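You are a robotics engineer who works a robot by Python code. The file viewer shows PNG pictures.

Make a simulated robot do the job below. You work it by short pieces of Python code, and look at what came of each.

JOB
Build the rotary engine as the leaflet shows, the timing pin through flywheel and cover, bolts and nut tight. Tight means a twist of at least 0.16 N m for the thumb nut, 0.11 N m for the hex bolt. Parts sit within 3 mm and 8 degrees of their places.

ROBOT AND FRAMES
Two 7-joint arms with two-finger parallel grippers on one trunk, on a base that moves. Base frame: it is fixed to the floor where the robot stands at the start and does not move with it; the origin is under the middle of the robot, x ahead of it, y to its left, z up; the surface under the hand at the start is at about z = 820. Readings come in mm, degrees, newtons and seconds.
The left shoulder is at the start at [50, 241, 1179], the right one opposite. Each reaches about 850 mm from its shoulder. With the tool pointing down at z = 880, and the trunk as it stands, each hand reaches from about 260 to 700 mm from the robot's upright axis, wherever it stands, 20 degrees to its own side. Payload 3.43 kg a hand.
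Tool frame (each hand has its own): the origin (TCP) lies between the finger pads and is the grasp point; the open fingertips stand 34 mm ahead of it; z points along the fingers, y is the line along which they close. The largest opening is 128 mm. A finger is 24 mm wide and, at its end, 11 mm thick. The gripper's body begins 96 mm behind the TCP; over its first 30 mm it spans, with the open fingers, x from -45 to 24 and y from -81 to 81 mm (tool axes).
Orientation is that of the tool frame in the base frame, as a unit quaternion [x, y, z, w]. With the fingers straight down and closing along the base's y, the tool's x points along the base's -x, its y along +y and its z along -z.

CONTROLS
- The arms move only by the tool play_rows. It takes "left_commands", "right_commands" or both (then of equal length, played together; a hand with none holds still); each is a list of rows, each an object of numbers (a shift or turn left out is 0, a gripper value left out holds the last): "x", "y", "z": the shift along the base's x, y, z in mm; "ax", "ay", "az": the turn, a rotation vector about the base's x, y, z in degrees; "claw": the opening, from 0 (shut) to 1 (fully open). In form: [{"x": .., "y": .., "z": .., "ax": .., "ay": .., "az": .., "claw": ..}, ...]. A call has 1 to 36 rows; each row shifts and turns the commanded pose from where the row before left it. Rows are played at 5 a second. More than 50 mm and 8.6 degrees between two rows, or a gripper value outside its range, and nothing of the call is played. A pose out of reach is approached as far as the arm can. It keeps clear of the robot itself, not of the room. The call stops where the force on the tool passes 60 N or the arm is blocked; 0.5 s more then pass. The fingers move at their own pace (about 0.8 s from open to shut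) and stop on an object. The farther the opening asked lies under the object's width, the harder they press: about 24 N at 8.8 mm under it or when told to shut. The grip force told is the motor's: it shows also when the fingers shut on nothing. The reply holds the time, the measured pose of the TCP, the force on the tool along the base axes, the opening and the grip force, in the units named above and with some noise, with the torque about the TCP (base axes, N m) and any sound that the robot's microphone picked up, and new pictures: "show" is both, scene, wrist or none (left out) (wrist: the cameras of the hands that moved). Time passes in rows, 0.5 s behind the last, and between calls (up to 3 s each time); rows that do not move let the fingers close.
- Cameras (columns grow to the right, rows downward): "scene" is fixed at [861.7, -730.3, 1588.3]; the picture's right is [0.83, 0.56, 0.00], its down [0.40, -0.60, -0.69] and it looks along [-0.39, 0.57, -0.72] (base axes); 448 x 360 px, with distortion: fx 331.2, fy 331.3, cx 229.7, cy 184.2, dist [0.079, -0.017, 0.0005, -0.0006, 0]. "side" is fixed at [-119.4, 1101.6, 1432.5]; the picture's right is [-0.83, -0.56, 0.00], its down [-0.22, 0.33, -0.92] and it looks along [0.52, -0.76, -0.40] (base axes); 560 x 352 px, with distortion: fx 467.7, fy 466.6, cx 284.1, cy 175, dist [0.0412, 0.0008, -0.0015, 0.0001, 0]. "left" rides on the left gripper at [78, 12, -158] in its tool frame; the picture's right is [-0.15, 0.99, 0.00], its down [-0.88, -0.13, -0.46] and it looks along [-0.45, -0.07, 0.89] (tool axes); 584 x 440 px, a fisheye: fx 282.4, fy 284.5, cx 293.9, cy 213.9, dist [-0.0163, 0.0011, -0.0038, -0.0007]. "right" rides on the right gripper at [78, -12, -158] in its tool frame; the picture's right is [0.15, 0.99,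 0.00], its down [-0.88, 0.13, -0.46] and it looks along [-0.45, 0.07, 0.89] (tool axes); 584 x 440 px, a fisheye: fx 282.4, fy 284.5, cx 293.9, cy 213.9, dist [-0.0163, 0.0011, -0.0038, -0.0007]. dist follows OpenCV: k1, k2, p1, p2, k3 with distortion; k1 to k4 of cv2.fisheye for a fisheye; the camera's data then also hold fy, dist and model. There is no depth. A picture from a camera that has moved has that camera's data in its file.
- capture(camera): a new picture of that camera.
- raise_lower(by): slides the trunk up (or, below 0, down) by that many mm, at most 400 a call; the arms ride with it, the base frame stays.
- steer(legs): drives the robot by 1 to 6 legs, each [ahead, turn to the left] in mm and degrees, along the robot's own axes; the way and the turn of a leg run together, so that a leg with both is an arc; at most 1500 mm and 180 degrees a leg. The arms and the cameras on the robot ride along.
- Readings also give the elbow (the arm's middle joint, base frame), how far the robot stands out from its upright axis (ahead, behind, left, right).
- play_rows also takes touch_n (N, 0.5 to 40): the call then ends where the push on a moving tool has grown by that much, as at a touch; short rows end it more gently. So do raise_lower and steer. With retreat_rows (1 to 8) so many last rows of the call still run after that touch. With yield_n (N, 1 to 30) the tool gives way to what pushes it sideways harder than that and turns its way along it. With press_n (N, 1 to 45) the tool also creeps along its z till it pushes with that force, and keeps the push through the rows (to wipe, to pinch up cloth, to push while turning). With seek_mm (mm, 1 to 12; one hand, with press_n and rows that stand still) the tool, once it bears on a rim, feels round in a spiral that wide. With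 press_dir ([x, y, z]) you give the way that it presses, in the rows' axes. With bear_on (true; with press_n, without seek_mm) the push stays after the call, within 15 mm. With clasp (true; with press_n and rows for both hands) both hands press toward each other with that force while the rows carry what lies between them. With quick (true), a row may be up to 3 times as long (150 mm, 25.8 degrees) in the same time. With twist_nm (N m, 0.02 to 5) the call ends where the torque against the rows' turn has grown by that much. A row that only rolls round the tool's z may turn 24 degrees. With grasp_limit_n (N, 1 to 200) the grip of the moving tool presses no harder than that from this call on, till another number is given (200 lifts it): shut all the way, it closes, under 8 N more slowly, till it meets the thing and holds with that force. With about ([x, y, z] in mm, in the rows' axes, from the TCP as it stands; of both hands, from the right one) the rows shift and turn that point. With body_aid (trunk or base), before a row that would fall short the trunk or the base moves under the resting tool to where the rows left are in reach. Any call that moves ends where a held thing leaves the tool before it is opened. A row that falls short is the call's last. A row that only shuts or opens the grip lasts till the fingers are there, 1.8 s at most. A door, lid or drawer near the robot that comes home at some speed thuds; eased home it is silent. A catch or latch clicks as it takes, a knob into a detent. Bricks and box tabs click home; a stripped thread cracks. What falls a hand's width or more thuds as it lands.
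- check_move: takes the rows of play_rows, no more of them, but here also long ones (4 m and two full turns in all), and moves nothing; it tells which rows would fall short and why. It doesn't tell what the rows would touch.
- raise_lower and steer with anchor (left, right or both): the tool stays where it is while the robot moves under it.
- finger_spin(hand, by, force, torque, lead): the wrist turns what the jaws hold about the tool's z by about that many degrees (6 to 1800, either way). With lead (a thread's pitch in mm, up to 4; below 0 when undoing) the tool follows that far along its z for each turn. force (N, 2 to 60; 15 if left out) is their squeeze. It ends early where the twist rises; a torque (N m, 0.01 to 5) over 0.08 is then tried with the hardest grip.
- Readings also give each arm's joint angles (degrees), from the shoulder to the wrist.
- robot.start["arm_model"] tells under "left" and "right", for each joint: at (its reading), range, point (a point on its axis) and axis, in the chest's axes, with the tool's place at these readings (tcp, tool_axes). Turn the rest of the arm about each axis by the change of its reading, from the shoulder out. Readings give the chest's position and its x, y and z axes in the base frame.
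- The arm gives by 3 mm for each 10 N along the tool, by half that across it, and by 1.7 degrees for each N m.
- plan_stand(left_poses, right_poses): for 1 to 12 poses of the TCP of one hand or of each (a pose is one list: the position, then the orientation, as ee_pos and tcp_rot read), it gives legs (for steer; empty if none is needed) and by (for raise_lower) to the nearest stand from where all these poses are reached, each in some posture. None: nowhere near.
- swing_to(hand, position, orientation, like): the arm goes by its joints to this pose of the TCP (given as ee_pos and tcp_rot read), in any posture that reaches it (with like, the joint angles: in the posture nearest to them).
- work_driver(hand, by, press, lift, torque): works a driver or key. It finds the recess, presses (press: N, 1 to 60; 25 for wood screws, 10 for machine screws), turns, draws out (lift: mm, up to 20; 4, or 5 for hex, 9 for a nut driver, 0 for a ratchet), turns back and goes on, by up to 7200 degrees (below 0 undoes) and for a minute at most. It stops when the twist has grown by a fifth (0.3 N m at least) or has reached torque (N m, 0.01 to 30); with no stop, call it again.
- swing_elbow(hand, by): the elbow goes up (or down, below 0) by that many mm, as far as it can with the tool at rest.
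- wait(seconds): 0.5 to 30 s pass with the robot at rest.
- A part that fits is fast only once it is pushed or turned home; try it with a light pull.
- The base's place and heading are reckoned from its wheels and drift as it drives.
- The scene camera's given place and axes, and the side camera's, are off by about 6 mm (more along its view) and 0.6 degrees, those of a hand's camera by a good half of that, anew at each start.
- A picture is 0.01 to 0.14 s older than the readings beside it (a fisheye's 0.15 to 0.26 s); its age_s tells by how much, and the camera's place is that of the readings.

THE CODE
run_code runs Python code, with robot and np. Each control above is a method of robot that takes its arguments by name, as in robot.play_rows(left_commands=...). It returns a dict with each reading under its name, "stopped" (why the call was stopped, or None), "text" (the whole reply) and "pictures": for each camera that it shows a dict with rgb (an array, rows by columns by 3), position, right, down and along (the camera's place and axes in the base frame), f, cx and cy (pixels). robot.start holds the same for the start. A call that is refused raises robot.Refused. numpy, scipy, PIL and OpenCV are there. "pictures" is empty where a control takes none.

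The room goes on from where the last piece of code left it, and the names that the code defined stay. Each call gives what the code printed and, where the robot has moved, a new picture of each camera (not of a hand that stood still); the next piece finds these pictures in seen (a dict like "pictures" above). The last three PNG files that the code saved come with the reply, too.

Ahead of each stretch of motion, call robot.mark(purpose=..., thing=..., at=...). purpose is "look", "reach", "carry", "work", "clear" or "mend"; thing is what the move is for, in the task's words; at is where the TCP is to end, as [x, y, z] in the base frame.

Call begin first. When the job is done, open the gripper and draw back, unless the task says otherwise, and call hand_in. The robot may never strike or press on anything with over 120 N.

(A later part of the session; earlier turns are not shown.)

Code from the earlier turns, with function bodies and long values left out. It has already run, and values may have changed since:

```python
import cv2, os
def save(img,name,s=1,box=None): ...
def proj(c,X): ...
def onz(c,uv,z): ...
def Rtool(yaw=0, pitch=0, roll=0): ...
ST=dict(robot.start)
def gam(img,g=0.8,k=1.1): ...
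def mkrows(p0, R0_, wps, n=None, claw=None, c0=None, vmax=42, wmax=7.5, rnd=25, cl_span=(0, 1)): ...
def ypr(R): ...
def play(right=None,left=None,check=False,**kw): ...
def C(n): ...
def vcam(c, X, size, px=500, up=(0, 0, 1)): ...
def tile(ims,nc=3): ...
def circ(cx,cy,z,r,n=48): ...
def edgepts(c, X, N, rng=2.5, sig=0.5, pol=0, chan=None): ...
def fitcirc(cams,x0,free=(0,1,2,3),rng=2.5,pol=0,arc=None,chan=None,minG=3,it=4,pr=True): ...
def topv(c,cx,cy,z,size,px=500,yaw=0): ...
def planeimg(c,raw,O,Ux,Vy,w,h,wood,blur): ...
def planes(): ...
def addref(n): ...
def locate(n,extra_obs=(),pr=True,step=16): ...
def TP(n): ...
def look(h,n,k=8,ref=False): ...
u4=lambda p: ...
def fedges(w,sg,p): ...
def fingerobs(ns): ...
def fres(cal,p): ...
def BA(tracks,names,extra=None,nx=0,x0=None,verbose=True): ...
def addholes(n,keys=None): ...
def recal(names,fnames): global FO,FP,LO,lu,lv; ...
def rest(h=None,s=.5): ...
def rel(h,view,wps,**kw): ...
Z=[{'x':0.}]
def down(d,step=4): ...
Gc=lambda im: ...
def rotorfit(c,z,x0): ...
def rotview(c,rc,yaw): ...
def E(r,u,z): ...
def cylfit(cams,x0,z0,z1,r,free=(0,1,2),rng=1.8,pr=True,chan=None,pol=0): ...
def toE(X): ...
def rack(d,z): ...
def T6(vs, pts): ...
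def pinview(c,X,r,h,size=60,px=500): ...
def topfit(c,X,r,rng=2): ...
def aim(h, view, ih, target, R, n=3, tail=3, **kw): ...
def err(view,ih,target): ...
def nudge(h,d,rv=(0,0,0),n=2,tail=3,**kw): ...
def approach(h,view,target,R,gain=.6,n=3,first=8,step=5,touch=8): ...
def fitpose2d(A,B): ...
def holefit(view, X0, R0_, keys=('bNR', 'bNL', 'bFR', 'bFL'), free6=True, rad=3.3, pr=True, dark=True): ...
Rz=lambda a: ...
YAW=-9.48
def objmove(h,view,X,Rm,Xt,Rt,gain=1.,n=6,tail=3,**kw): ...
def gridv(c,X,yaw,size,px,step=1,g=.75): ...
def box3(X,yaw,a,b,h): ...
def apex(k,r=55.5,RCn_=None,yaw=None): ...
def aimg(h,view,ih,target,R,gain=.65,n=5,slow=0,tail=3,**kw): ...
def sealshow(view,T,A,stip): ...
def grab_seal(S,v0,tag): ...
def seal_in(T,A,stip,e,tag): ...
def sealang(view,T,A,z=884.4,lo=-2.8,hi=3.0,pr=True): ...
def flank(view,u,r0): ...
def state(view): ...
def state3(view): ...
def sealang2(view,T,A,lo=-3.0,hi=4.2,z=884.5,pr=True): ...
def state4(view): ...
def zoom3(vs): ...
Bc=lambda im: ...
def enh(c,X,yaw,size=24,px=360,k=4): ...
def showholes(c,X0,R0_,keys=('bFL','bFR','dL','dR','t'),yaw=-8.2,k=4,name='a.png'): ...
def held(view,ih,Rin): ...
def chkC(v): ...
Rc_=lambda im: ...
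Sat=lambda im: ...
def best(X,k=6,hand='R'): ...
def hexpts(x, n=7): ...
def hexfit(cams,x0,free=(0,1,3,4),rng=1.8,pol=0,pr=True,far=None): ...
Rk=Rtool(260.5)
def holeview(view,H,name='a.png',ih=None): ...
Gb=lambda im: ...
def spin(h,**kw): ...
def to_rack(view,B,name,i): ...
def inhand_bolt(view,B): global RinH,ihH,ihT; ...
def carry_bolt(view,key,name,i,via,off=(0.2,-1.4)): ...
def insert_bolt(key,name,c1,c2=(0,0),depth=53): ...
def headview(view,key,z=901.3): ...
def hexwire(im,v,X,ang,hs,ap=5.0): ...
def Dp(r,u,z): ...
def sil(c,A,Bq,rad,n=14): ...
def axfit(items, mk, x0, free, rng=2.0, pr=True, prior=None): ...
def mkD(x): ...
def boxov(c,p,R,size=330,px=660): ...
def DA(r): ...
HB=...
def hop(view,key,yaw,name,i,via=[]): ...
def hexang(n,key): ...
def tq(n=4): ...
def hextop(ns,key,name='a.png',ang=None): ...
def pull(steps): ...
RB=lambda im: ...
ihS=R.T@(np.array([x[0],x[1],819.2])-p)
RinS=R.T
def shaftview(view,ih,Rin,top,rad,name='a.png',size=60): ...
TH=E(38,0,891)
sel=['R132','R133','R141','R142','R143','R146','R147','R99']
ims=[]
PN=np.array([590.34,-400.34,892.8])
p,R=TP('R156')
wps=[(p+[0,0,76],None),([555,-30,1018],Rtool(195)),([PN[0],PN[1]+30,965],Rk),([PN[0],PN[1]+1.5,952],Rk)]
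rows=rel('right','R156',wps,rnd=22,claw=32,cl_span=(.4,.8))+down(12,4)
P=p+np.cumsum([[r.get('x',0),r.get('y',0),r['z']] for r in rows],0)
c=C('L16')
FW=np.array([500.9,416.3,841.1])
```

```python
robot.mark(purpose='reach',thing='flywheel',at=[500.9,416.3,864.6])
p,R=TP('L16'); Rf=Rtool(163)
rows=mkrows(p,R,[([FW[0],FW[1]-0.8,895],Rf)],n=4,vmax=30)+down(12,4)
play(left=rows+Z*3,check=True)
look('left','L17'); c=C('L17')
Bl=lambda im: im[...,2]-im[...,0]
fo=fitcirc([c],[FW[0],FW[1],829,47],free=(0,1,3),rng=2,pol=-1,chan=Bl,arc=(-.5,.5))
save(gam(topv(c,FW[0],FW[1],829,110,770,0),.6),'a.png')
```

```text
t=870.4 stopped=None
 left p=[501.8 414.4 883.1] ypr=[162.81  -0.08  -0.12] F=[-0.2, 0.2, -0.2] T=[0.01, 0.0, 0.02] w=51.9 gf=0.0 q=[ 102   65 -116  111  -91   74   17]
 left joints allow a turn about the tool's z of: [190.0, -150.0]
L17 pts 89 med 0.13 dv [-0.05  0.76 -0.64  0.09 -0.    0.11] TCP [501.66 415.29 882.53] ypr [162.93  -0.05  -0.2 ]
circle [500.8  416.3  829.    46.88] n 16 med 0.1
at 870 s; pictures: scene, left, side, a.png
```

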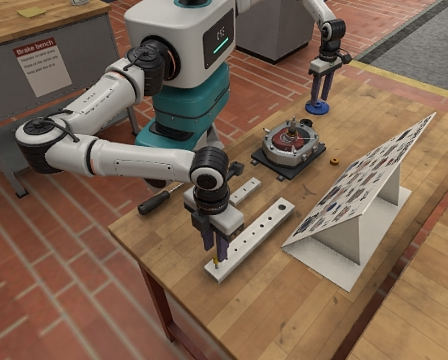

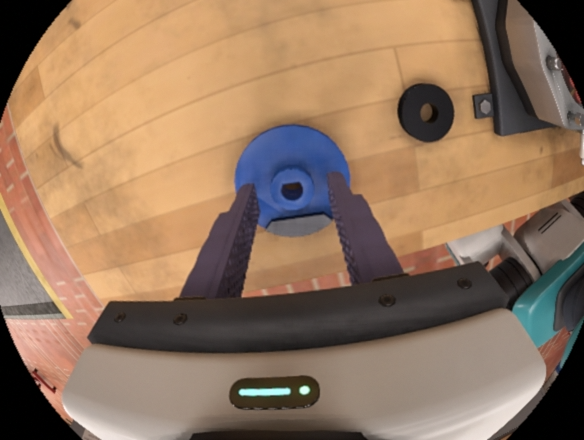

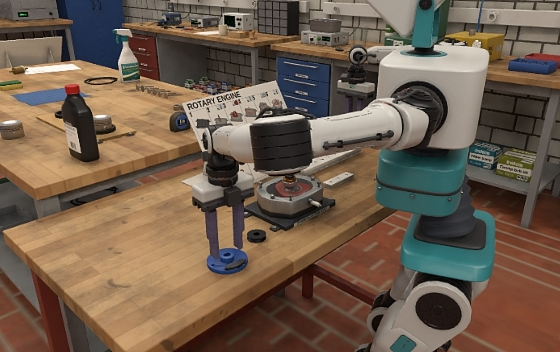

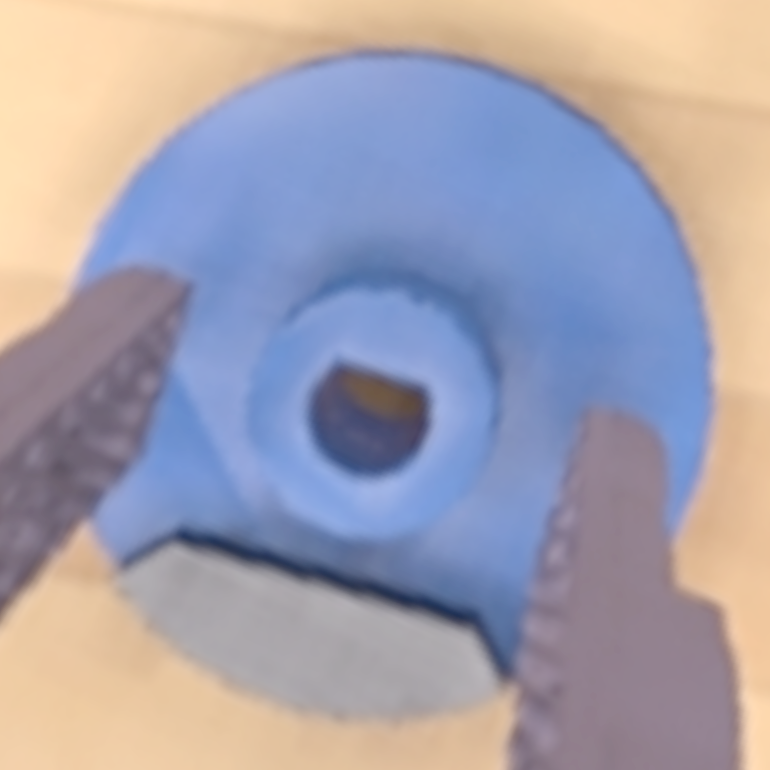

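```python
c=C('L16'); fo16=fitcirc([c],[FW[0],FW[1],829,47],free=(0,1,3),rng=2,pol=-1,chan=Bl,arc=(-.6,.5))
Xh=np.array([FW[0]+38*np.cos(np.radians(73)),FW[1]+38*np.sin(np.radians(73)),829])
th=fitcirc([c],[*Xh,3.0],free=(0,1,3),rng=1.5,pol=1,chan=lambda im:im[...,2]); d=th[:2]-np.array([500.85,416.3]); print(np.hypot(*d),np.degrees(np.arctan2(d[1],d[0])))
def cwedge(view,X,Rm,pr=True):
    # straight edge of the counterweight; Rm: flywheel axes (x toward counterweight), X: centre of the underside
    c=C(view); out=[]
    P=X+np.array([[27.6,s,15.] for s in np.linspace(-18,18,30)])@Rm.T; N=np.tile(Rm[:,0],(30,1))
    u,g,n=edgepts(c,P,N,3.5,pol=1,chan=lambda im:im[...,0]); ok=g>2
    Q=np.array([onz(c,uu,P[0,2]) for uu in u[ok]]); L=(Q-X)@Rm; pf=np.polyfit(L[:,1],L[:,0],1)
    if pr: print(view,'edge off %.2f ang %.2f n %d rms %.2f'%(pf[1],-np.degrees(np.arctan(pf[0])),ok.sum(),np.std(L[:,0]-np.polyval(pf,L[:,1]))))
    return pf
XF=np.array([500.85,416.3,819.]); 
for n in ('L16','L17'): cwedge(n,XF,Rz(163))
approach('left','L17',[XF[0],XF[1],864.8],Rf,gain=.65,first=8,step=3.3,touch=6)
look('left','L18'); cwedge('L18',XF,Rz(163)); print(ST['left_mean force'])
```

```text
circle [501.18 416.18 829.    46.82] n 24 med 0.05
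circle [512.03 452.79 829.     3.18] n 73 med 0.1
38.1659977537622 72.97003647390378
L16 edge off 27.46 ang 0.85 n 30 rms 0.13
L17 edge off 27.41 ang 0.76 n 30 rms 0.15
t=872.2 stopped=None
 left p=[498.5 416.  865.1] ypr=[162.86   0.23   0.25] F=[0.3, 0.7, -0.4] T=[0.01, 0.0, 0.0] w=51.9 gf=0.1 q=[ 100   65 -116  110  -92   72   17]
 left joints allow a turn about the tool's z of: [190.0, -150.0]
L18 pts 74 med 0.12 dv [ 0.86  0.63 -0.28  0.07 -0.07  0.04] TCP [499.54 416.82 864.75] ypr [162.9    0.19   0.16]
L18 edge off 27.52 ang 0.74 n 30 rms 0.13
[-0.12, 0.14, -0.55]
at 872 s; pictures: scene, left, side
```

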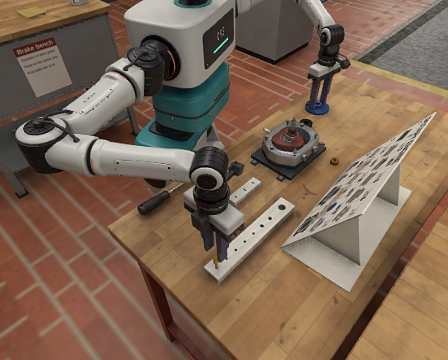

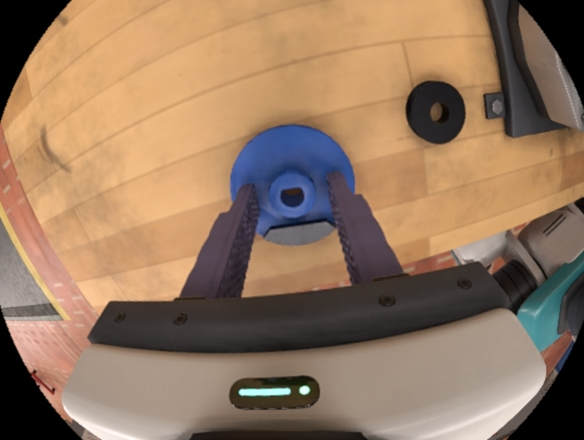

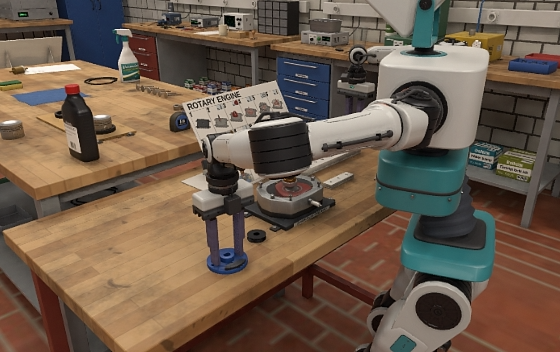

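```python
play(left=[{'claw':42/128,'z':-0.3},{'claw':0.}]+Z*2)
look('left','L19'); c=C('L19')
def fwfit(view,X,Rm,pr=True):
    c=C(view)
    a=fitcirc([c],[*(X+Rm@[0,0,10]),46.9],free=(0,1),rng=2,pol=-1,chan=Bl,arc=(-.1,.6),pr=pr)
    b=fitcirc([c],[*(X+Rm@[0,0,22.1]),8.5],free=(0,1,3),rng=1.5,pol=1,chan=lambda im:im[...,2],arc=(-1,.2),pr=pr)
    cwedge(view,X,Rm,pr); return a,b
a,b=fwfit('L18',XF,Rz(163.5)); a2,b2=fwfit('L19',XF,Rz(163.5)); print(ST['left_mean force'])
```

```text
t=873.8 stopped=None
 left p=[499.4 415.8 865.4] ypr=[162.82   0.14   0.11] F=[-0.4, -0.7, 1.6] T=[0.12, -0.04, -0.02] w=33.6 gf=24.1 q=[  99   65 -116  110  -92   72   17]
 left joints allow a turn about the tool's z of: [190.0, -150.0]
L19 pts 76 med 0.15 dv [ 0.72  0.71 -0.91 -0.01  0.03  0.06] TCP [499.99 416.39 864.5 ] ypr [162.88   0.17   0.14]
circle [500.84 416.25 829.    46.9 ] n 17 med 0.1
circle [500.87 416.26 841.1    8.35] n 41 med 0.1
L18 edge off 27.53 ang 0.20 n 30 rms 0.13
circle [501.3  415.93 829.    46.9 ] n 17 med 0.1
circle [501.33 415.96 841.1    8.38] n 41 med 0.1
L19 edge off 26.98 ang 0.28 n 30 rms 0.14
[-0.18, 0.07, -0.11]
at 874 s; pictures: scene, left, side
```

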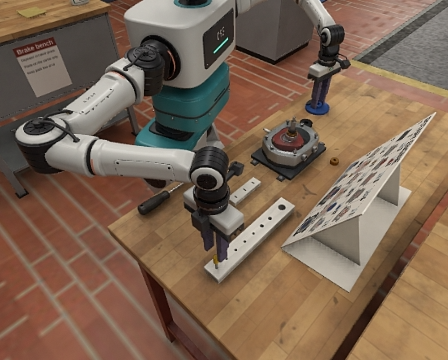

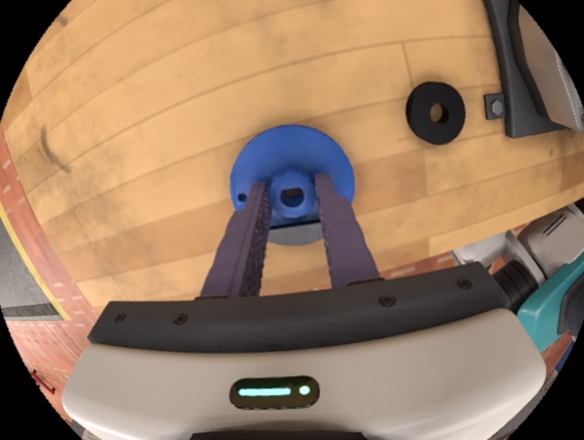

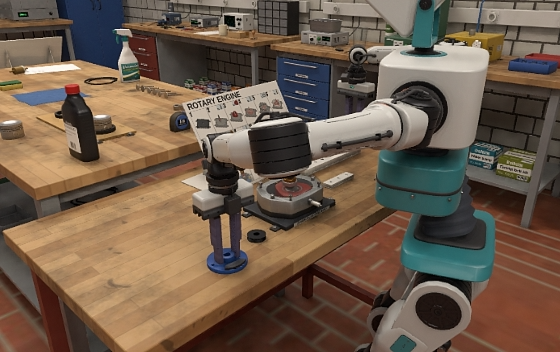

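```python
p,R=TP('L19'); ihF=R.T@(np.array([501.32,415.95,819.])-p); RinF=R.T@Rz(163.55); print(ihF)
Rt=Rz(YAW)@RinF.T; pt=E(0,0,923.6)-Rt@ihF; print(pt,ypr(Rt))
robot.mark(purpose='carry',thing='flywheel',at=[float(x) for x in pt.round(1)])
Ra=Rz(20)@R; Rb_=Rz(105)@R; Rc_2=Rz(165)@R
wps=[(p+[0,0,14],None),(p+[3,-10,65],Ra),([515,280,1005],Rb_),([529,160,1040],Rc_2),([pt[0],pt[1]+1,1038],Rt)]
rows=rel('left','L19',wps,rnd=30,wmax=8.0,vmax=30)+down(12,4)
P=p+np.cumsum([[r.get('x',0),r.get('y',0),r['z']] for r in rows],0); print(len(rows),P.round(0).tolist())
r=play(left=rows+Z*3,check=True)
if r is not None:
    look('left','L20'); print(ST['left_mean force']); X,Rm=held('L20',ihF,RinF); shaftview('L20',ihF,RinF,22.1,8.35,size=110); fwfit('L20',X,Rm); print(X+Rm@[0,0,10],X+Rm@[0,0,22.1])
```

```text
[ 1.538 -0.08  45.497]
[534.785 106.526 969.101] [-10.152   0.171   0.135]
29 [[500.0, 416.0, 871.0], [501.0, 414.0, 889.0], [502.0, 410.0, 910.0], [503.0, 405.0, 927.0], [504.0, 394.0, 937.0], [505.0, 382.0, 944.0], [506.0, 370.0, 951.0], [508.0, 359.0, 958.0], [509.0, 347.0, 965.0], [510.0, 335.0, 972.0], [511.0, 323.0, 979.0], [512.0, 311.0, 986.0], [513.0, 300.0, 993.0], [514.0, 288.0, 1000.0], [516.0, 274.0, 1006.0], [517.0, 259.0, 1011.0], [519.0, 243.0, 1016.0], [521.0, 227.0, 1020.0], [523.0, 211.0, 1025.0], [525.0, 195.0, 1030.0], [527.0, 179.0, 1034.0], [529.0, 163.0, 1038.0], [531.0, 145.0, 1039.0], [533.0, 126.0, 1039.0], [534.0, 112.0, 1038.0], [535.0, 108.0, 1038.0], [535.0, 108.0, 1034.0], [535.0, 108.0, 1030.0], [535.0, 108.0, 1026.0]]
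CHECK: left hand would fall short: row 22, 23, 24, 25 (row 22: joint 3, 7 at its end (1 is at the shoulder); short by 12.0 mm and 6.0 degrees; another posture of the arm reaches the last pose; with body_aid the robot looks for a place from which the rows are in reach)
at 874 s; pictures: scene, side
```

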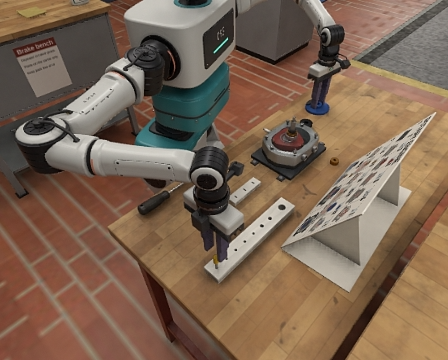

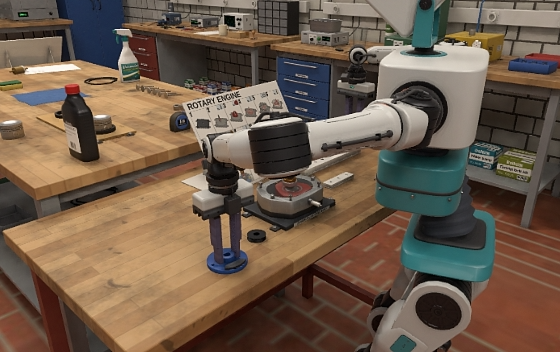

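```python
Ra=Rz(-18)@R; Rb_=Rz(-97)@R; Rc_2=Rz(-153)@R
wps=[(p+[0,0,14],None),(p+[3,-10,65],Ra),([515,280,1005],Rb_),([529,160,1040],Rc_2),([pt[0],pt[1]+1,1038],Rt)]
rows=rel('left','L19',wps,rnd=30,wmax=8.0,vmax=30)+down(12,4)
P=p+np.cumsum([[r.get('x',0),r.get('y',0),r['z']] for r in rows],0); print(len(rows))
r=play(left=rows+Z*3,check=True)
if r is not None:
    look('left','L20'); print(ST['left_mean force']); X,Rm=held('L20',ihF,RinF); shaftview('L20',ihF,RinF,22.1,8.35,size=110); fwfit('L20',X,Rm); print(X+Rm@[0,0,10],X+Rm@[0,0,22.1])
```

```text
28
t=880.1 stopped=None
 left p=[ 533.4  106.8 1027. ] ypr=[-10.14  -0.13   0.22] F=[-0.9, 0.8, -3.2] T=[0.0, 0.0, -0.02] w=33.6 gf=24.5 q=[ 107   17  -93  103  -74   89 -116]
 left joints allow a turn about the tool's z of: [50.0, -330.0]
L20 pts 189 med 0.13 dv [ 0.35  0.16 -0.33  0.03 -0.02  0.06] TCP [ 533.83  107.16 1026.66] ypr [-10.08  -0.12   0.25]
[0.09, 0.26, -2.47]
bottom [532.25 107.56 981.16] r,u [-0.56 -1.27] tilt [-9.41  0.29  0.12]
circle [532.15 107.59 991.16  46.9 ] n 17 med 0.2
circle [ 532.44  107.58 1003.26    8.34] n 42 med 0.07
L20 edge off 27.54 ang -0.13 n 30 rms 0.21
[532.293 107.535 991.164] [ 532.349  107.501 1003.264]
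at 880 s; pictures: scene, left, side, a.png
```

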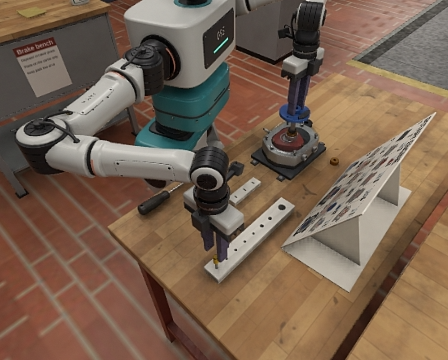

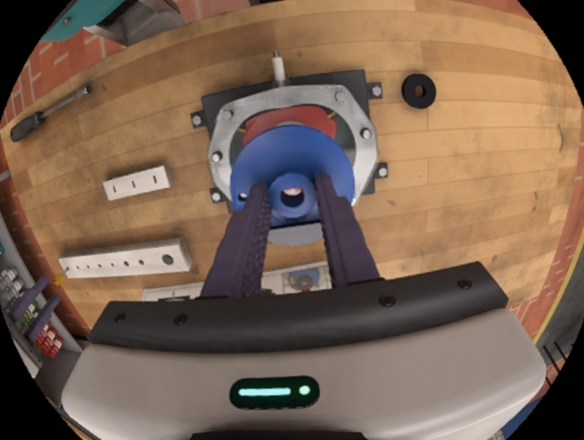

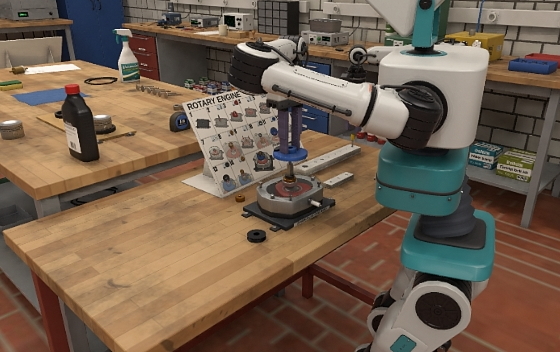

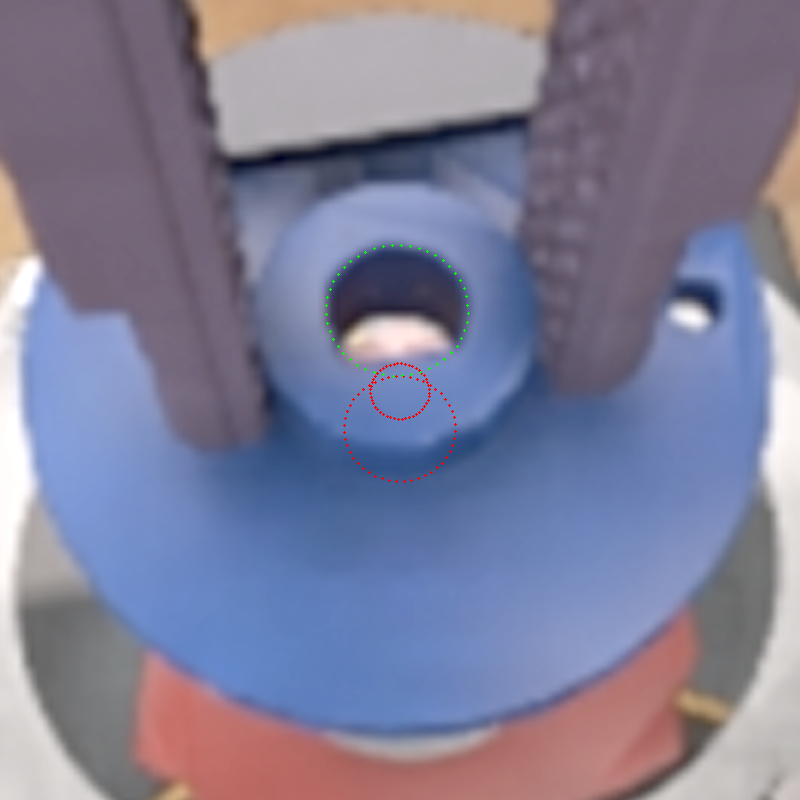

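```python
rows=[dict(x=0.25,y=-0.17,z=-3.,ay=-0.06,ax=-0.03) for i in range(3)]+down(12,3)
play(left=rows+Z*3,touch_n=4)
look('left','L21'); X,Rm=held('L21',ihF,RinF); shaftview('L21',ihF,RinF,22.1,8.35,size=70)
c=C('L21'); ims=[]
for k in HB:
    H=HB[k].copy(); H[2]=901.3; v=vcam(c,H,24,300); im=gam(v['rgb']).copy()
    for u in proj(v,circ(*H,5.3,n=24)): cv2.circle(im,(int(round(u[0])),int(round(u[1]))),1,(255,0,0),-1)
    ims.append(im)
save(tile(ims,4),'b.png')
```

```text
t=882.3 stopped=None
 left p=[ 535.8  104.8 1006.6] ypr=[-10.06   0.02   0.26] F=[0.1, -0.5, -2.6] T=[-0.03, -0.02, 0.01] w=33.6 gf=24.4 q=[ 105   17  -95  103  -76   87 -116]
 left joints allow a turn about the tool's z of: [50.0, -330.0]
L21 pts 199 med 0.12 dv [-0.42  1.1  -1.13 -0.    0.14 -0.03] TCP [ 534.97  105.83 1005.28] ypr [-10.09  -0.11   0.23]
bottom [533.39 106.22 959.78] r,u [0.58 0.07] tilt [-9.42  0.28  0.1 ]
at 882 s; pictures: scene, left, side, a.png, b.png
```

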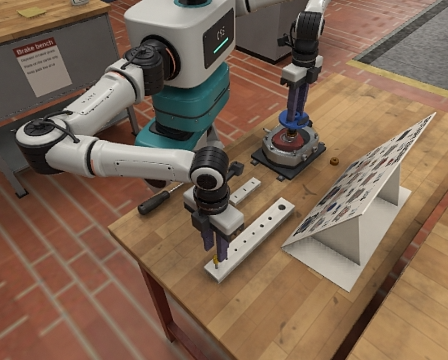

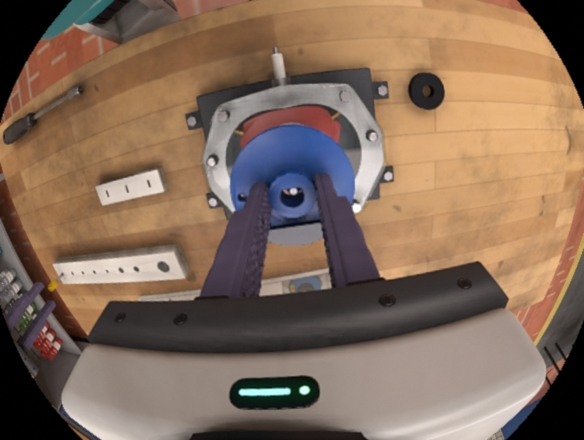

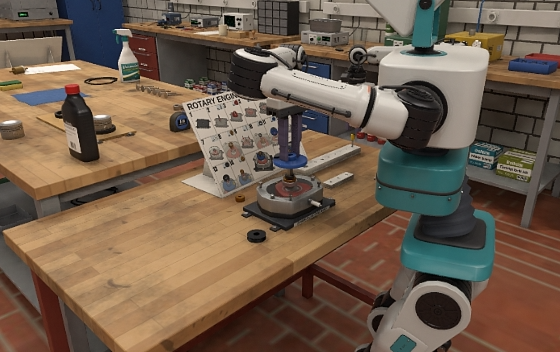

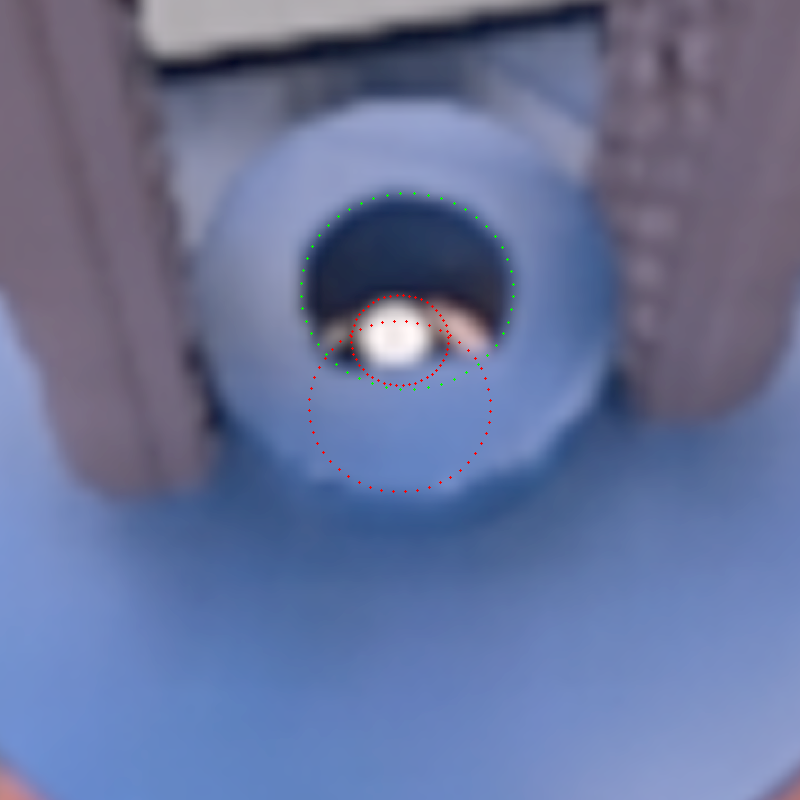

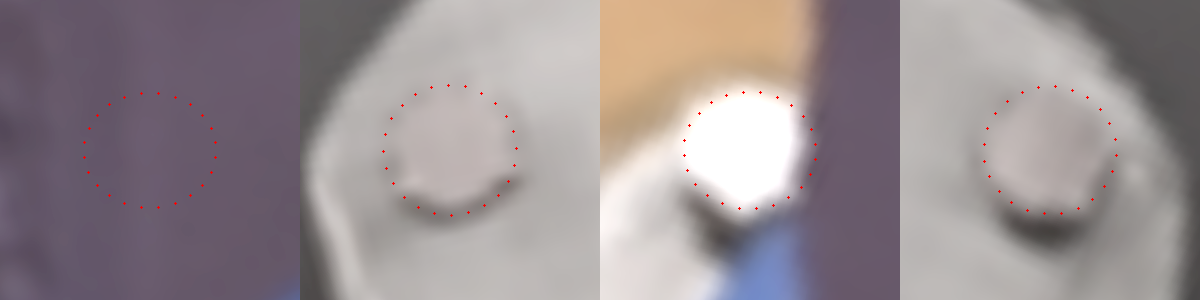

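```python
rows=[dict(x=0.03,y=0.25,z=-0.9)]*2+down(8,1.6)+down(24,4)+down(8,2)
play(left=[dict(r) for r in rows]+Z*2,touch_n=9)
look('left','L22'); X,Rm=held('L22',ihF,RinF); shaftview('L22',ihF,RinF,22.1,8.35,size=110)
```

```text
t=886.3 stopped=stopped in row 17 (left hand): the force on the tool changed by as much as was asked; the commanded pose now lies on the row's line, as far along as the tool got
 left p=[535.4 104.8 970.1] ypr=[-10.14  -0.04   0.22] F=[-0.8, -0.5, -0.1] T=[0.01, 0.03, -0.01] w=33.6 gf=23.9 q=[ 101   17  -97  104  -80   84 -115]
 left joints allow a turn about the tool's z of: [50.0, -320.0] | stopped in row 17 (left hand): the force on the tool changed by as much as was asked; the commanded pose now lies on the row's line, as far along as the tool got
L22 pts 201 med 0.14 dv [ 0.45  1.78 -0.24  0.03  0.1   0.04] TCP [535.57 106.71 969.73] ypr [-10.1   -0.14   0.23]
bottom [533.97 107.1  924.24] r,u [-0.38  0.51] tilt [-9.43  0.31  0.1 ]
at 886 s; pictures: scene, left, side, a.png
```

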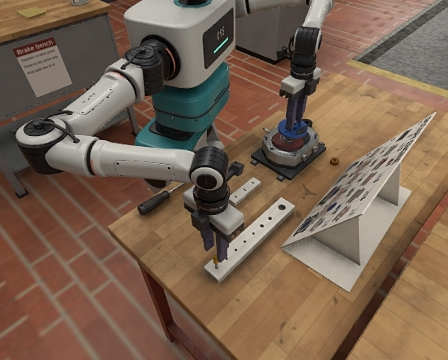

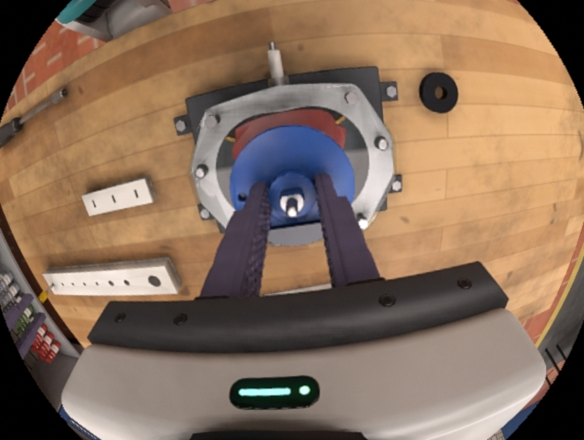

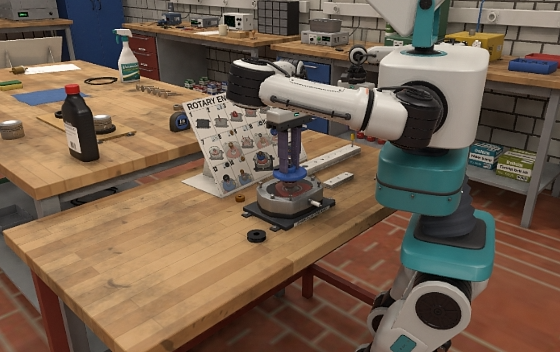

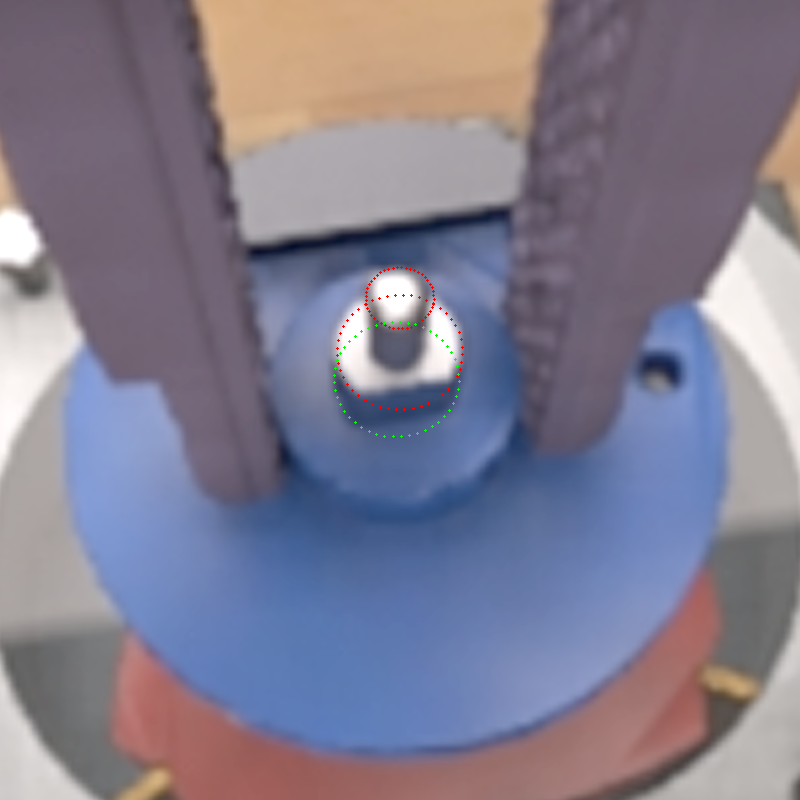

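```python
c=C('L22'); th=fitcirc([c],[*E(38,0,934.2),3.1],free=(0,1,3),rng=1.5,pol=1,chan=lambda im:im[...,2]); print(toE(th[:3]))
fwfit('L22',X,Rm)
sel=['L7','L8','L2','L4','L5','L19','R116','R118','R137','R138']
PU=np.array([511.6,291.1,831.1]); print(best(PU,6,'L'),best(PU,6,'R'))
cams=[C(n) for n in ('L18','L19','R118','R137','R138','R136')]
po=fitcirc(cams,[*PU,23.8],rng=2,pol=1,chan=lambda im:im[...,0],arc=(-1,0))
pi_=fitcirc(cams,[*po[:3],8.4],rng=1.5,pol=-1,chan=lambda im:im[...,0],arc=(0,1))
ims=[]
for c in cams:
    v=vcam(c,[po[0],po[1],826],64,500); im=gam(v['rgb'],.5).copy()
    for XX,col in ((circ(*po,n=36),(0,255,0)),(circ(*pi_,n=36),(0,255,0)),(circ(po[0],po[1],819,po[3],n=36),(255,0,0))):
        for u in proj(v,XX): cv2.circle(im,(int(round(u[0])),int(round(u[1]))),1,col,-1)
    ims.append(im)
save(tile(ims,3),'a.png')
```

```text
circle [527.27  69.6  934.2    3.34] n 69 med 0.22
[37.703  0.068]
circle [533.95 107.15 934.24  46.9 ] n 17 med 0.09
circle [534.39 106.8  946.34   8.7 ] n 16 med 0.24
L22 edge off 27.53 ang -0.07 n 30 rms 0.19
[(220, 'L18', 30), (220, 'L19', 30), (236, 'L17', 27), (267, 'L6', 45), (270, 'L7', 45), (270, 'L8', 45)] [(257, 'R48', 18), (258, 'R138', 10), (258, 'R139', 10), (259, 'R23', 26), (260, 'R119', 10), (260, 'R140', 12)]
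circle [511.48 291.12 831.01  23.89] n 220 med 0.1
circle [511.51 291.07 830.89   8.25] n 187 med 0.1
at 886 s; pictures: a.png
```

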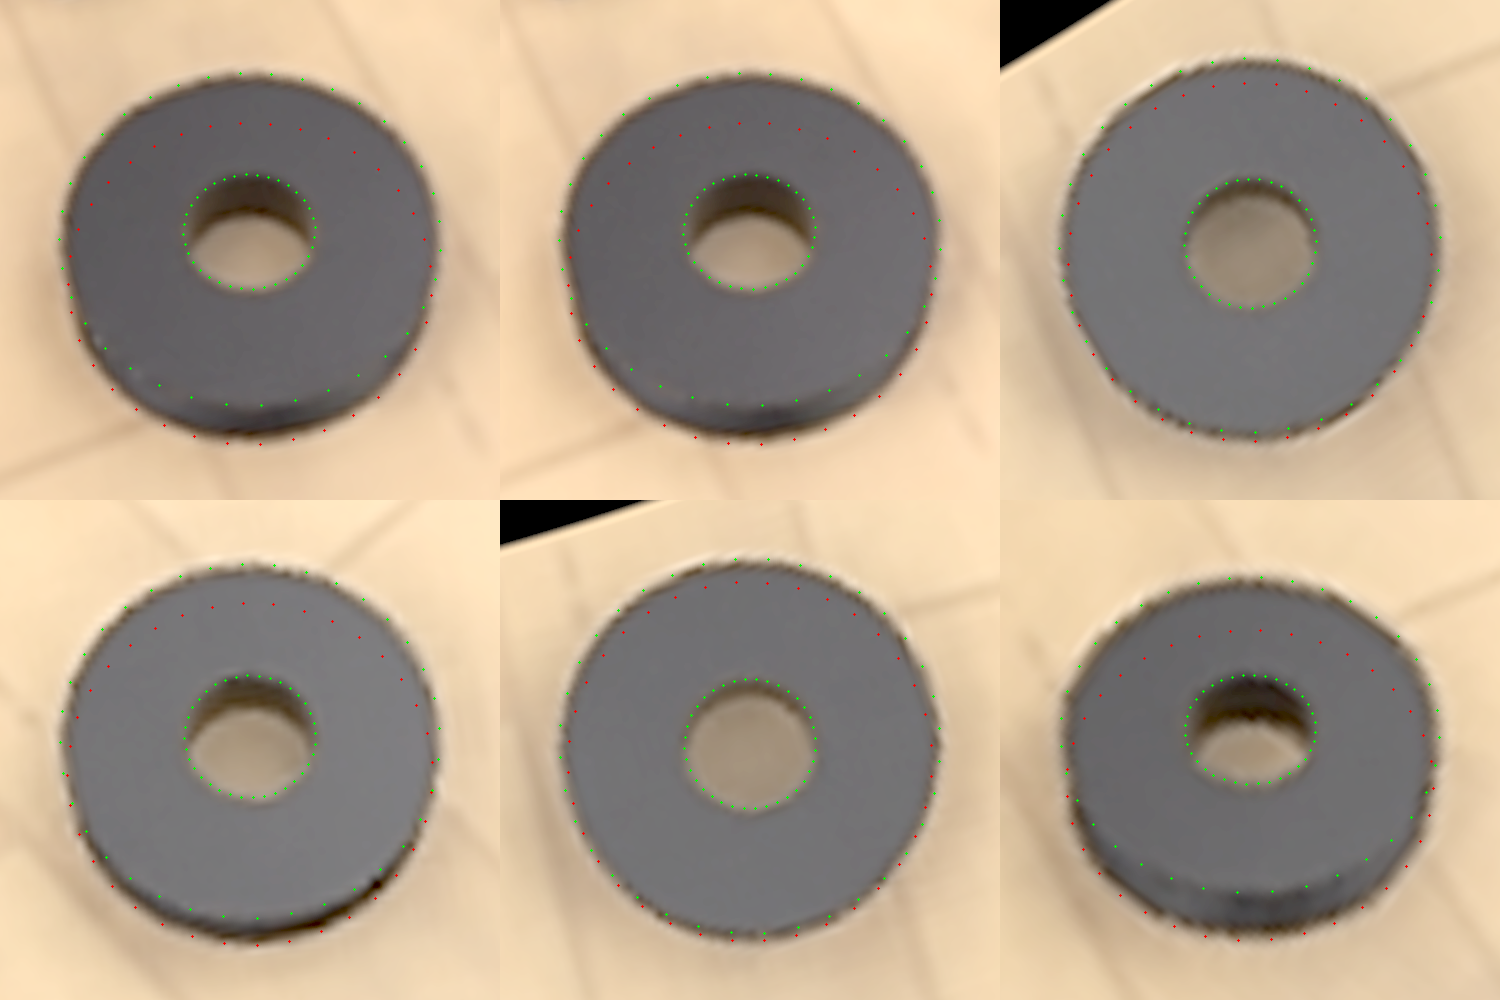

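```python
PU=np.array([511.5,291.1,831.0])
robot.mark(purpose='clear',thing='flywheel',at=[535,107,1020])
play(left=[{'claw':48/128}]+Z)
look('left','L23')
robot.mark(purpose='reach',thing='pulley',at=[511.5,291.1,855.])
p,R=TP('L23'); Rp=Rtool(-10)
wps=[(p+[0,0,58],None),([525,190,1015],Rp),([PU[0],PU[1]-8,935],Rp),([PU[0],PU[1]-1,900],Rp)]
rows=rel('left','L23',wps,rnd=22,claw=66,cl_span=(.4,.9))+down(12,4)
P=p+np.cumsum([[r.get('x',0),r.get('y',0),r['z']] for r in rows],0); print(P.round(0).tolist())
r=play(left=rows+Z*2,check=True)
look('left','L24'); c=C('L24'); th=fitcirc([c],[*E(38,0,934.2),3.1],free=(0,1,3),rng=1.5,pol=1,chan=lambda im:im[...,2]); print(toE(th[:3]))
c=C('R157'); Yl=lambda im:(im[...,0]+im[...,1])/2-im[...,2]
pc=cylfit([c,C('R128'),C('R151')],PN,876,889,6.5,chan=Yl,pol=-1)
ims=[]
for n in ('R157','R128','R151'):
    v=vcam(C(n),PN-[0,0,22],70,500); im=gam(v['rgb']).copy()
    for z,rr in ((892.8,6.5),(872.8,6.5),(843.3,2.5)):
        for u in proj(v,circ(pc[0],pc[1],z,rr,n=24)): cv2.circle(im,(int(round(u[0])),int(round(u[1]))),1,(255,0,0),-1)
    ims.append(im)
save(tile(ims,3),'a.png')
```

```text
t=887.0 stopped=None
 left p=[536.1 104.  971.5] ypr=[-10.15  -0.02   0.23] F=[-0.2, 0.3, -0.8] T=[0.02, -0.03, -0.01] w=48.3 gf=0.1 q=[ 101   16  -97  104  -80   84 -115]
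 left joints allow a turn about the tool's z of: [50.0, -320.0]
L23 pts 157 med 0.13 dv [ 0.53  1.48 -1.56  0.03  0.1   0.08] TCP [536.39 105.67 969.82] ypr [-10.07  -0.13   0.24]
[[536.0, 106.0, 980.0], [536.0, 106.0, 1008.0], [534.0, 124.0, 1025.0], [529.0, 161.0, 1019.0], [524.0, 196.0, 1009.0], [520.0, 225.0, 985.0], [516.0, 254.0, 960.0], [512.0, 280.0, 935.0], [512.0, 288.0, 909.0], [512.0, 290.0, 900.0], [512.0, 290.0, 896.0], [512.0, 290.0, 892.0], [512.0, 290.0, 888.0]]
t=890.1 stopped=None
 left p=[508.3 289.5 888.4] ypr=[-10.3   -0.06  -0.16] F=[0.5, 0.1, 0.0] T=[0.0, 0.0, -0.02] w=66.4 gf=0.0 q=[  92   49 -104  116  -94   78 -134]
 left joints allow a turn about the tool's z of: [30.0, -300.0]
L24 pts 95 med 0.16 dv [ 1.67  0.28 -0.84  0.08 -0.1   0.11] TCP [510.34 290.09 887.71] ypr [-10.2    0.02  -0.07]
circle [527.47  69.09 934.2    2.97] n 73 med 0.1
[38.176  0.355]
cyl [ 590.47 -401.92    6.69] n 74 med 0.11
at 890 s; pictures: scene, left, side, a.png
```

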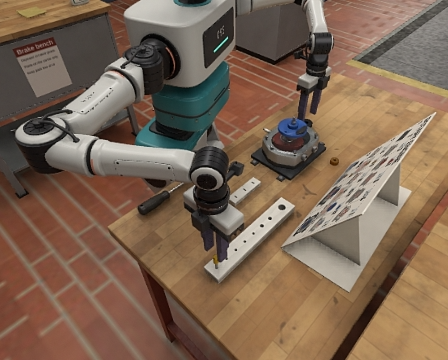

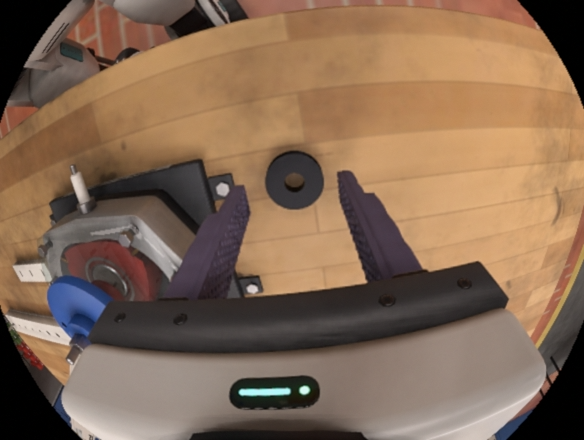

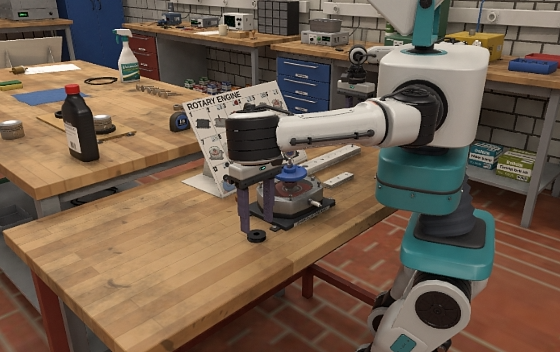

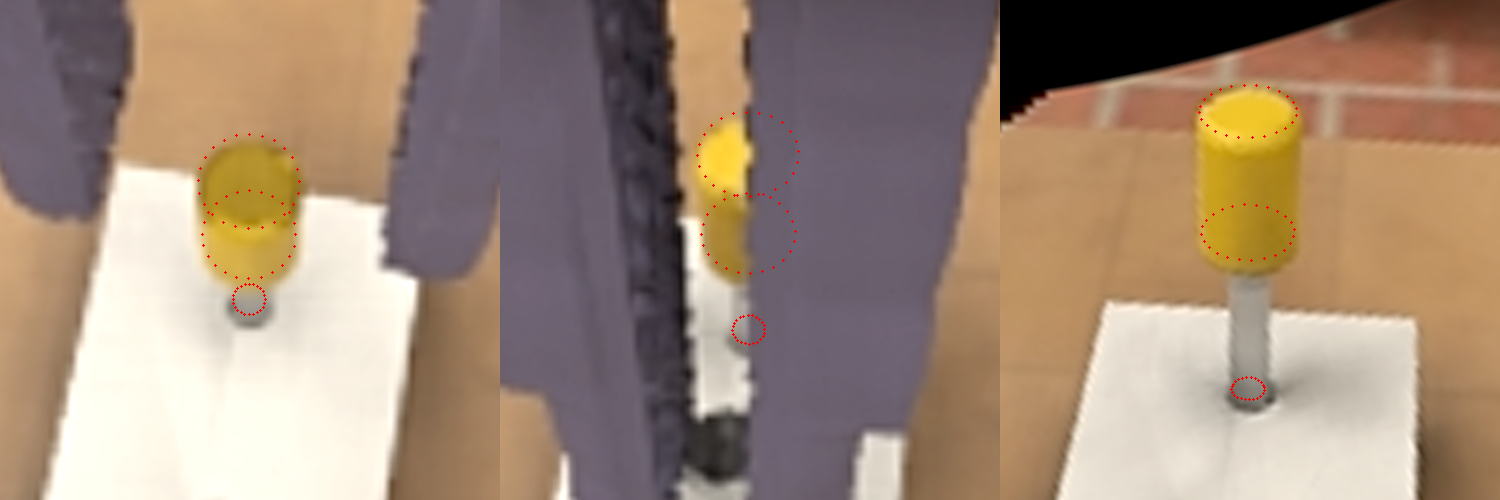

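```python
robot.mark(purpose='reach',thing='timing pin',at=[590.4,-400.8,912.5])
look('right','R157')
approach('right','R157',[590.35,-400.8,912.3],Rk,gain=.6,first=12,step=4,touch=5)
look('right','R158'); c=C('R158')
def pinfit(cams,x0):
    a=fitcirc(cams,[*x0,6.4],free=(0,1,2,3) if len(cams)>1 else (0,1,3),rng=1.8,pol=-1,chan=Yl,arc=(-1,0.1)); return a
a=pinfit([c,C('R157'),C('R151'),C('R150'),C('R25'),C('R17')],[590.35,-400.8,892.5])
a1=pinfit([c],a[:3])
hl=fitcirc([c],[590.35,-400.8,843.3,3],free=(0,1,3),rng=1.5,pol=1,arc=(0,1))
ims=[]
for n in ('R158','R151'):
    v=vcam(C(n),PN-[0,0,22],70,600); im=gam(v['rgb']).copy()
    for z,rr in ((a[2],a[3]),(871.5,a[3]),(843.3,2.9)):
        for u in proj(v,circ(a[0],a[1],z,rr,n=24)): cv2.circle(im,(int(round(u[0])),int(round(u[1]))),1,(255,0,0),-1)
    ims.append(im)
save(tile(ims,2),'a.png')
```

```text
R157 pts 95 med 0.27 dv [-1.16 -0.31 -0.96  0.03 -0.03 -0.06] TCP [ 590.06 -399.26  941.65] ypr [-99.61   0.23  -0.01]
t=892.3 stopped=None
 right p=[ 589.4 -401.5  912.5] ypr=[-99.55   0.19  -0.09] F=[-0.1, -0.3, -0.2] T=[-0.01, -0.05, -0.01] w=32.6 gf=0.1 q=[ 78  94 -85 109 -92  84 -54]
 right joints allow a turn about the tool's z of: [220.0, -110.0]
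R158 pts 80 med 0.24 dv [-0.02  1.07 -0.51 -0.02 -0.11 -0.04] TCP [ 589.63 -400.48  912.06] ypr [-99.6    0.19   0.03]
circle [ 590.4  -400.67  892.66    6.28] n 219 med 0.2
circle [ 590.3  -400.39  892.66    5.79] n 26 med 0.11
circle [ 590.15 -400.82  843.3     3.82] n 36 med 0.1
at 892 s; pictures: scene, right, side, a.png
```

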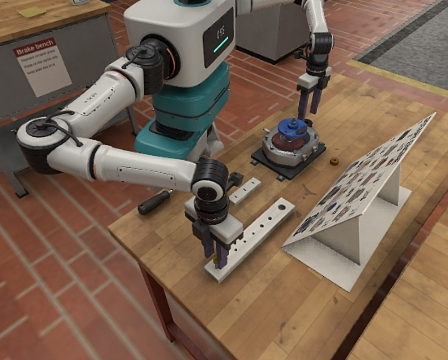

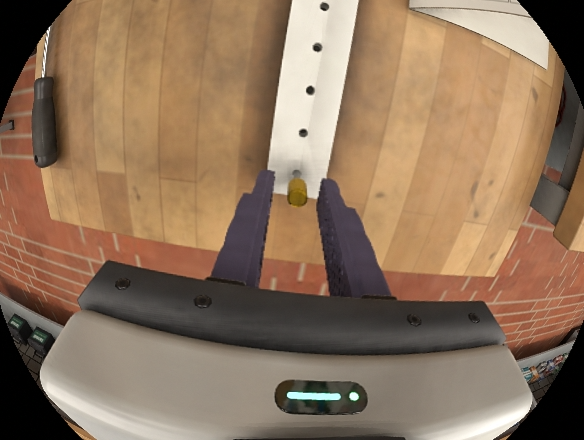

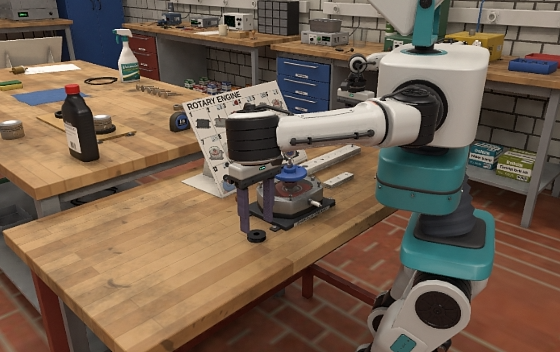

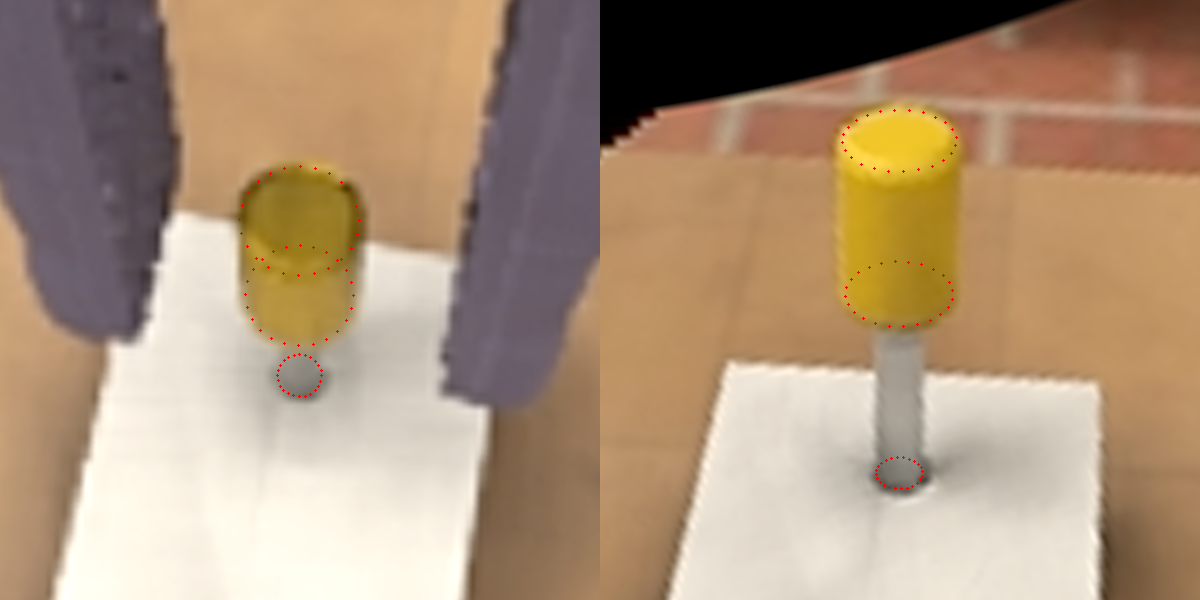

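```python
play(right=[dict(x=0.35,y=-0.1,claw=24/128),{'claw':0.}]+Z*2)
look('right','R159'); p0,R0_=TP('R159')
ihH=R0_.T@(np.array([590.3,-400.7,892.7])-p0); RinH=R0_.T; print(ihH,ST['right_mean force'])
robot.mark(purpose='carry',thing='timing pin',at=[527.2,69.3,975.])
play(right=[{'z':z} for z in (4,8,11,11,8)]+Z*2)
look('right','R160')
ims=[]
for n in ('R159','R160'):
    X,Rm=held(n,ihH,RinH); v=vcam(C(n),X+Rm@[0,0,-45],36,720); im=gam(v['rgb']).copy()
    for dz,rr,col in ((0,6.4,(255,0,255)),(-21.5,6.6,(255,0,255)),(-49.4,3.3,(0,255,0)),(-64,3,(255,0,0)),(-69,3,(0,128,255))):
        for u in proj(v,circ(*(X+Rm@[0,0,dz]),rr,n=36)): cv2.circle(im,(int(round(u[0])),int(round(u[1]))),1,col,-1)
    ims.append(im)
save(tile(ims,2),'a.png')
```

```text
t=894.1 stopped=None
 right p=[ 589.4 -401.5  912.5] ypr=[-99.54   0.19  -0.08] F=[-0.1, -1.1, 0.8] T=[0.03, -0.02, -0.04] w=12.6 gf=23.5 q=[ 78  94 -85 109 -92  83 -54]
 right joints allow a turn about the tool's z of: [220.0, -110.0]
R159 pts 82 med 0.26 dv [ 0.16  1.13 -0.48 -0.02 -0.09 -0.06] TCP [ 589.76 -400.43  912.09] ypr [-99.6    0.19   0.01]
[-0.113  0.574 19.393] [0.17, 0.02, -0.29]
t=895.6 stopped=None
 right p=[ 591.7 -399.3  955.6] ypr=[-99.58   0.21  -0.02] F=[-0.9, 0.4, -1.0] T=[-0.01, 0.03, 0.0] w=12.6 gf=24.6 q=[ 81  94 -80 109 -89  91 -54]
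 right joints allow a turn about the tool's z of: [220.0, -110.0]
R160 pts 104 med 0.25 dv [-1.37 -0.62 -2.05  0.04 -0.05 -0.02] TCP [ 590.4  -399.79  953.47] ypr [-99.6    0.16   0.03]
at 896 s; pictures: scene, right, side, a.png
```

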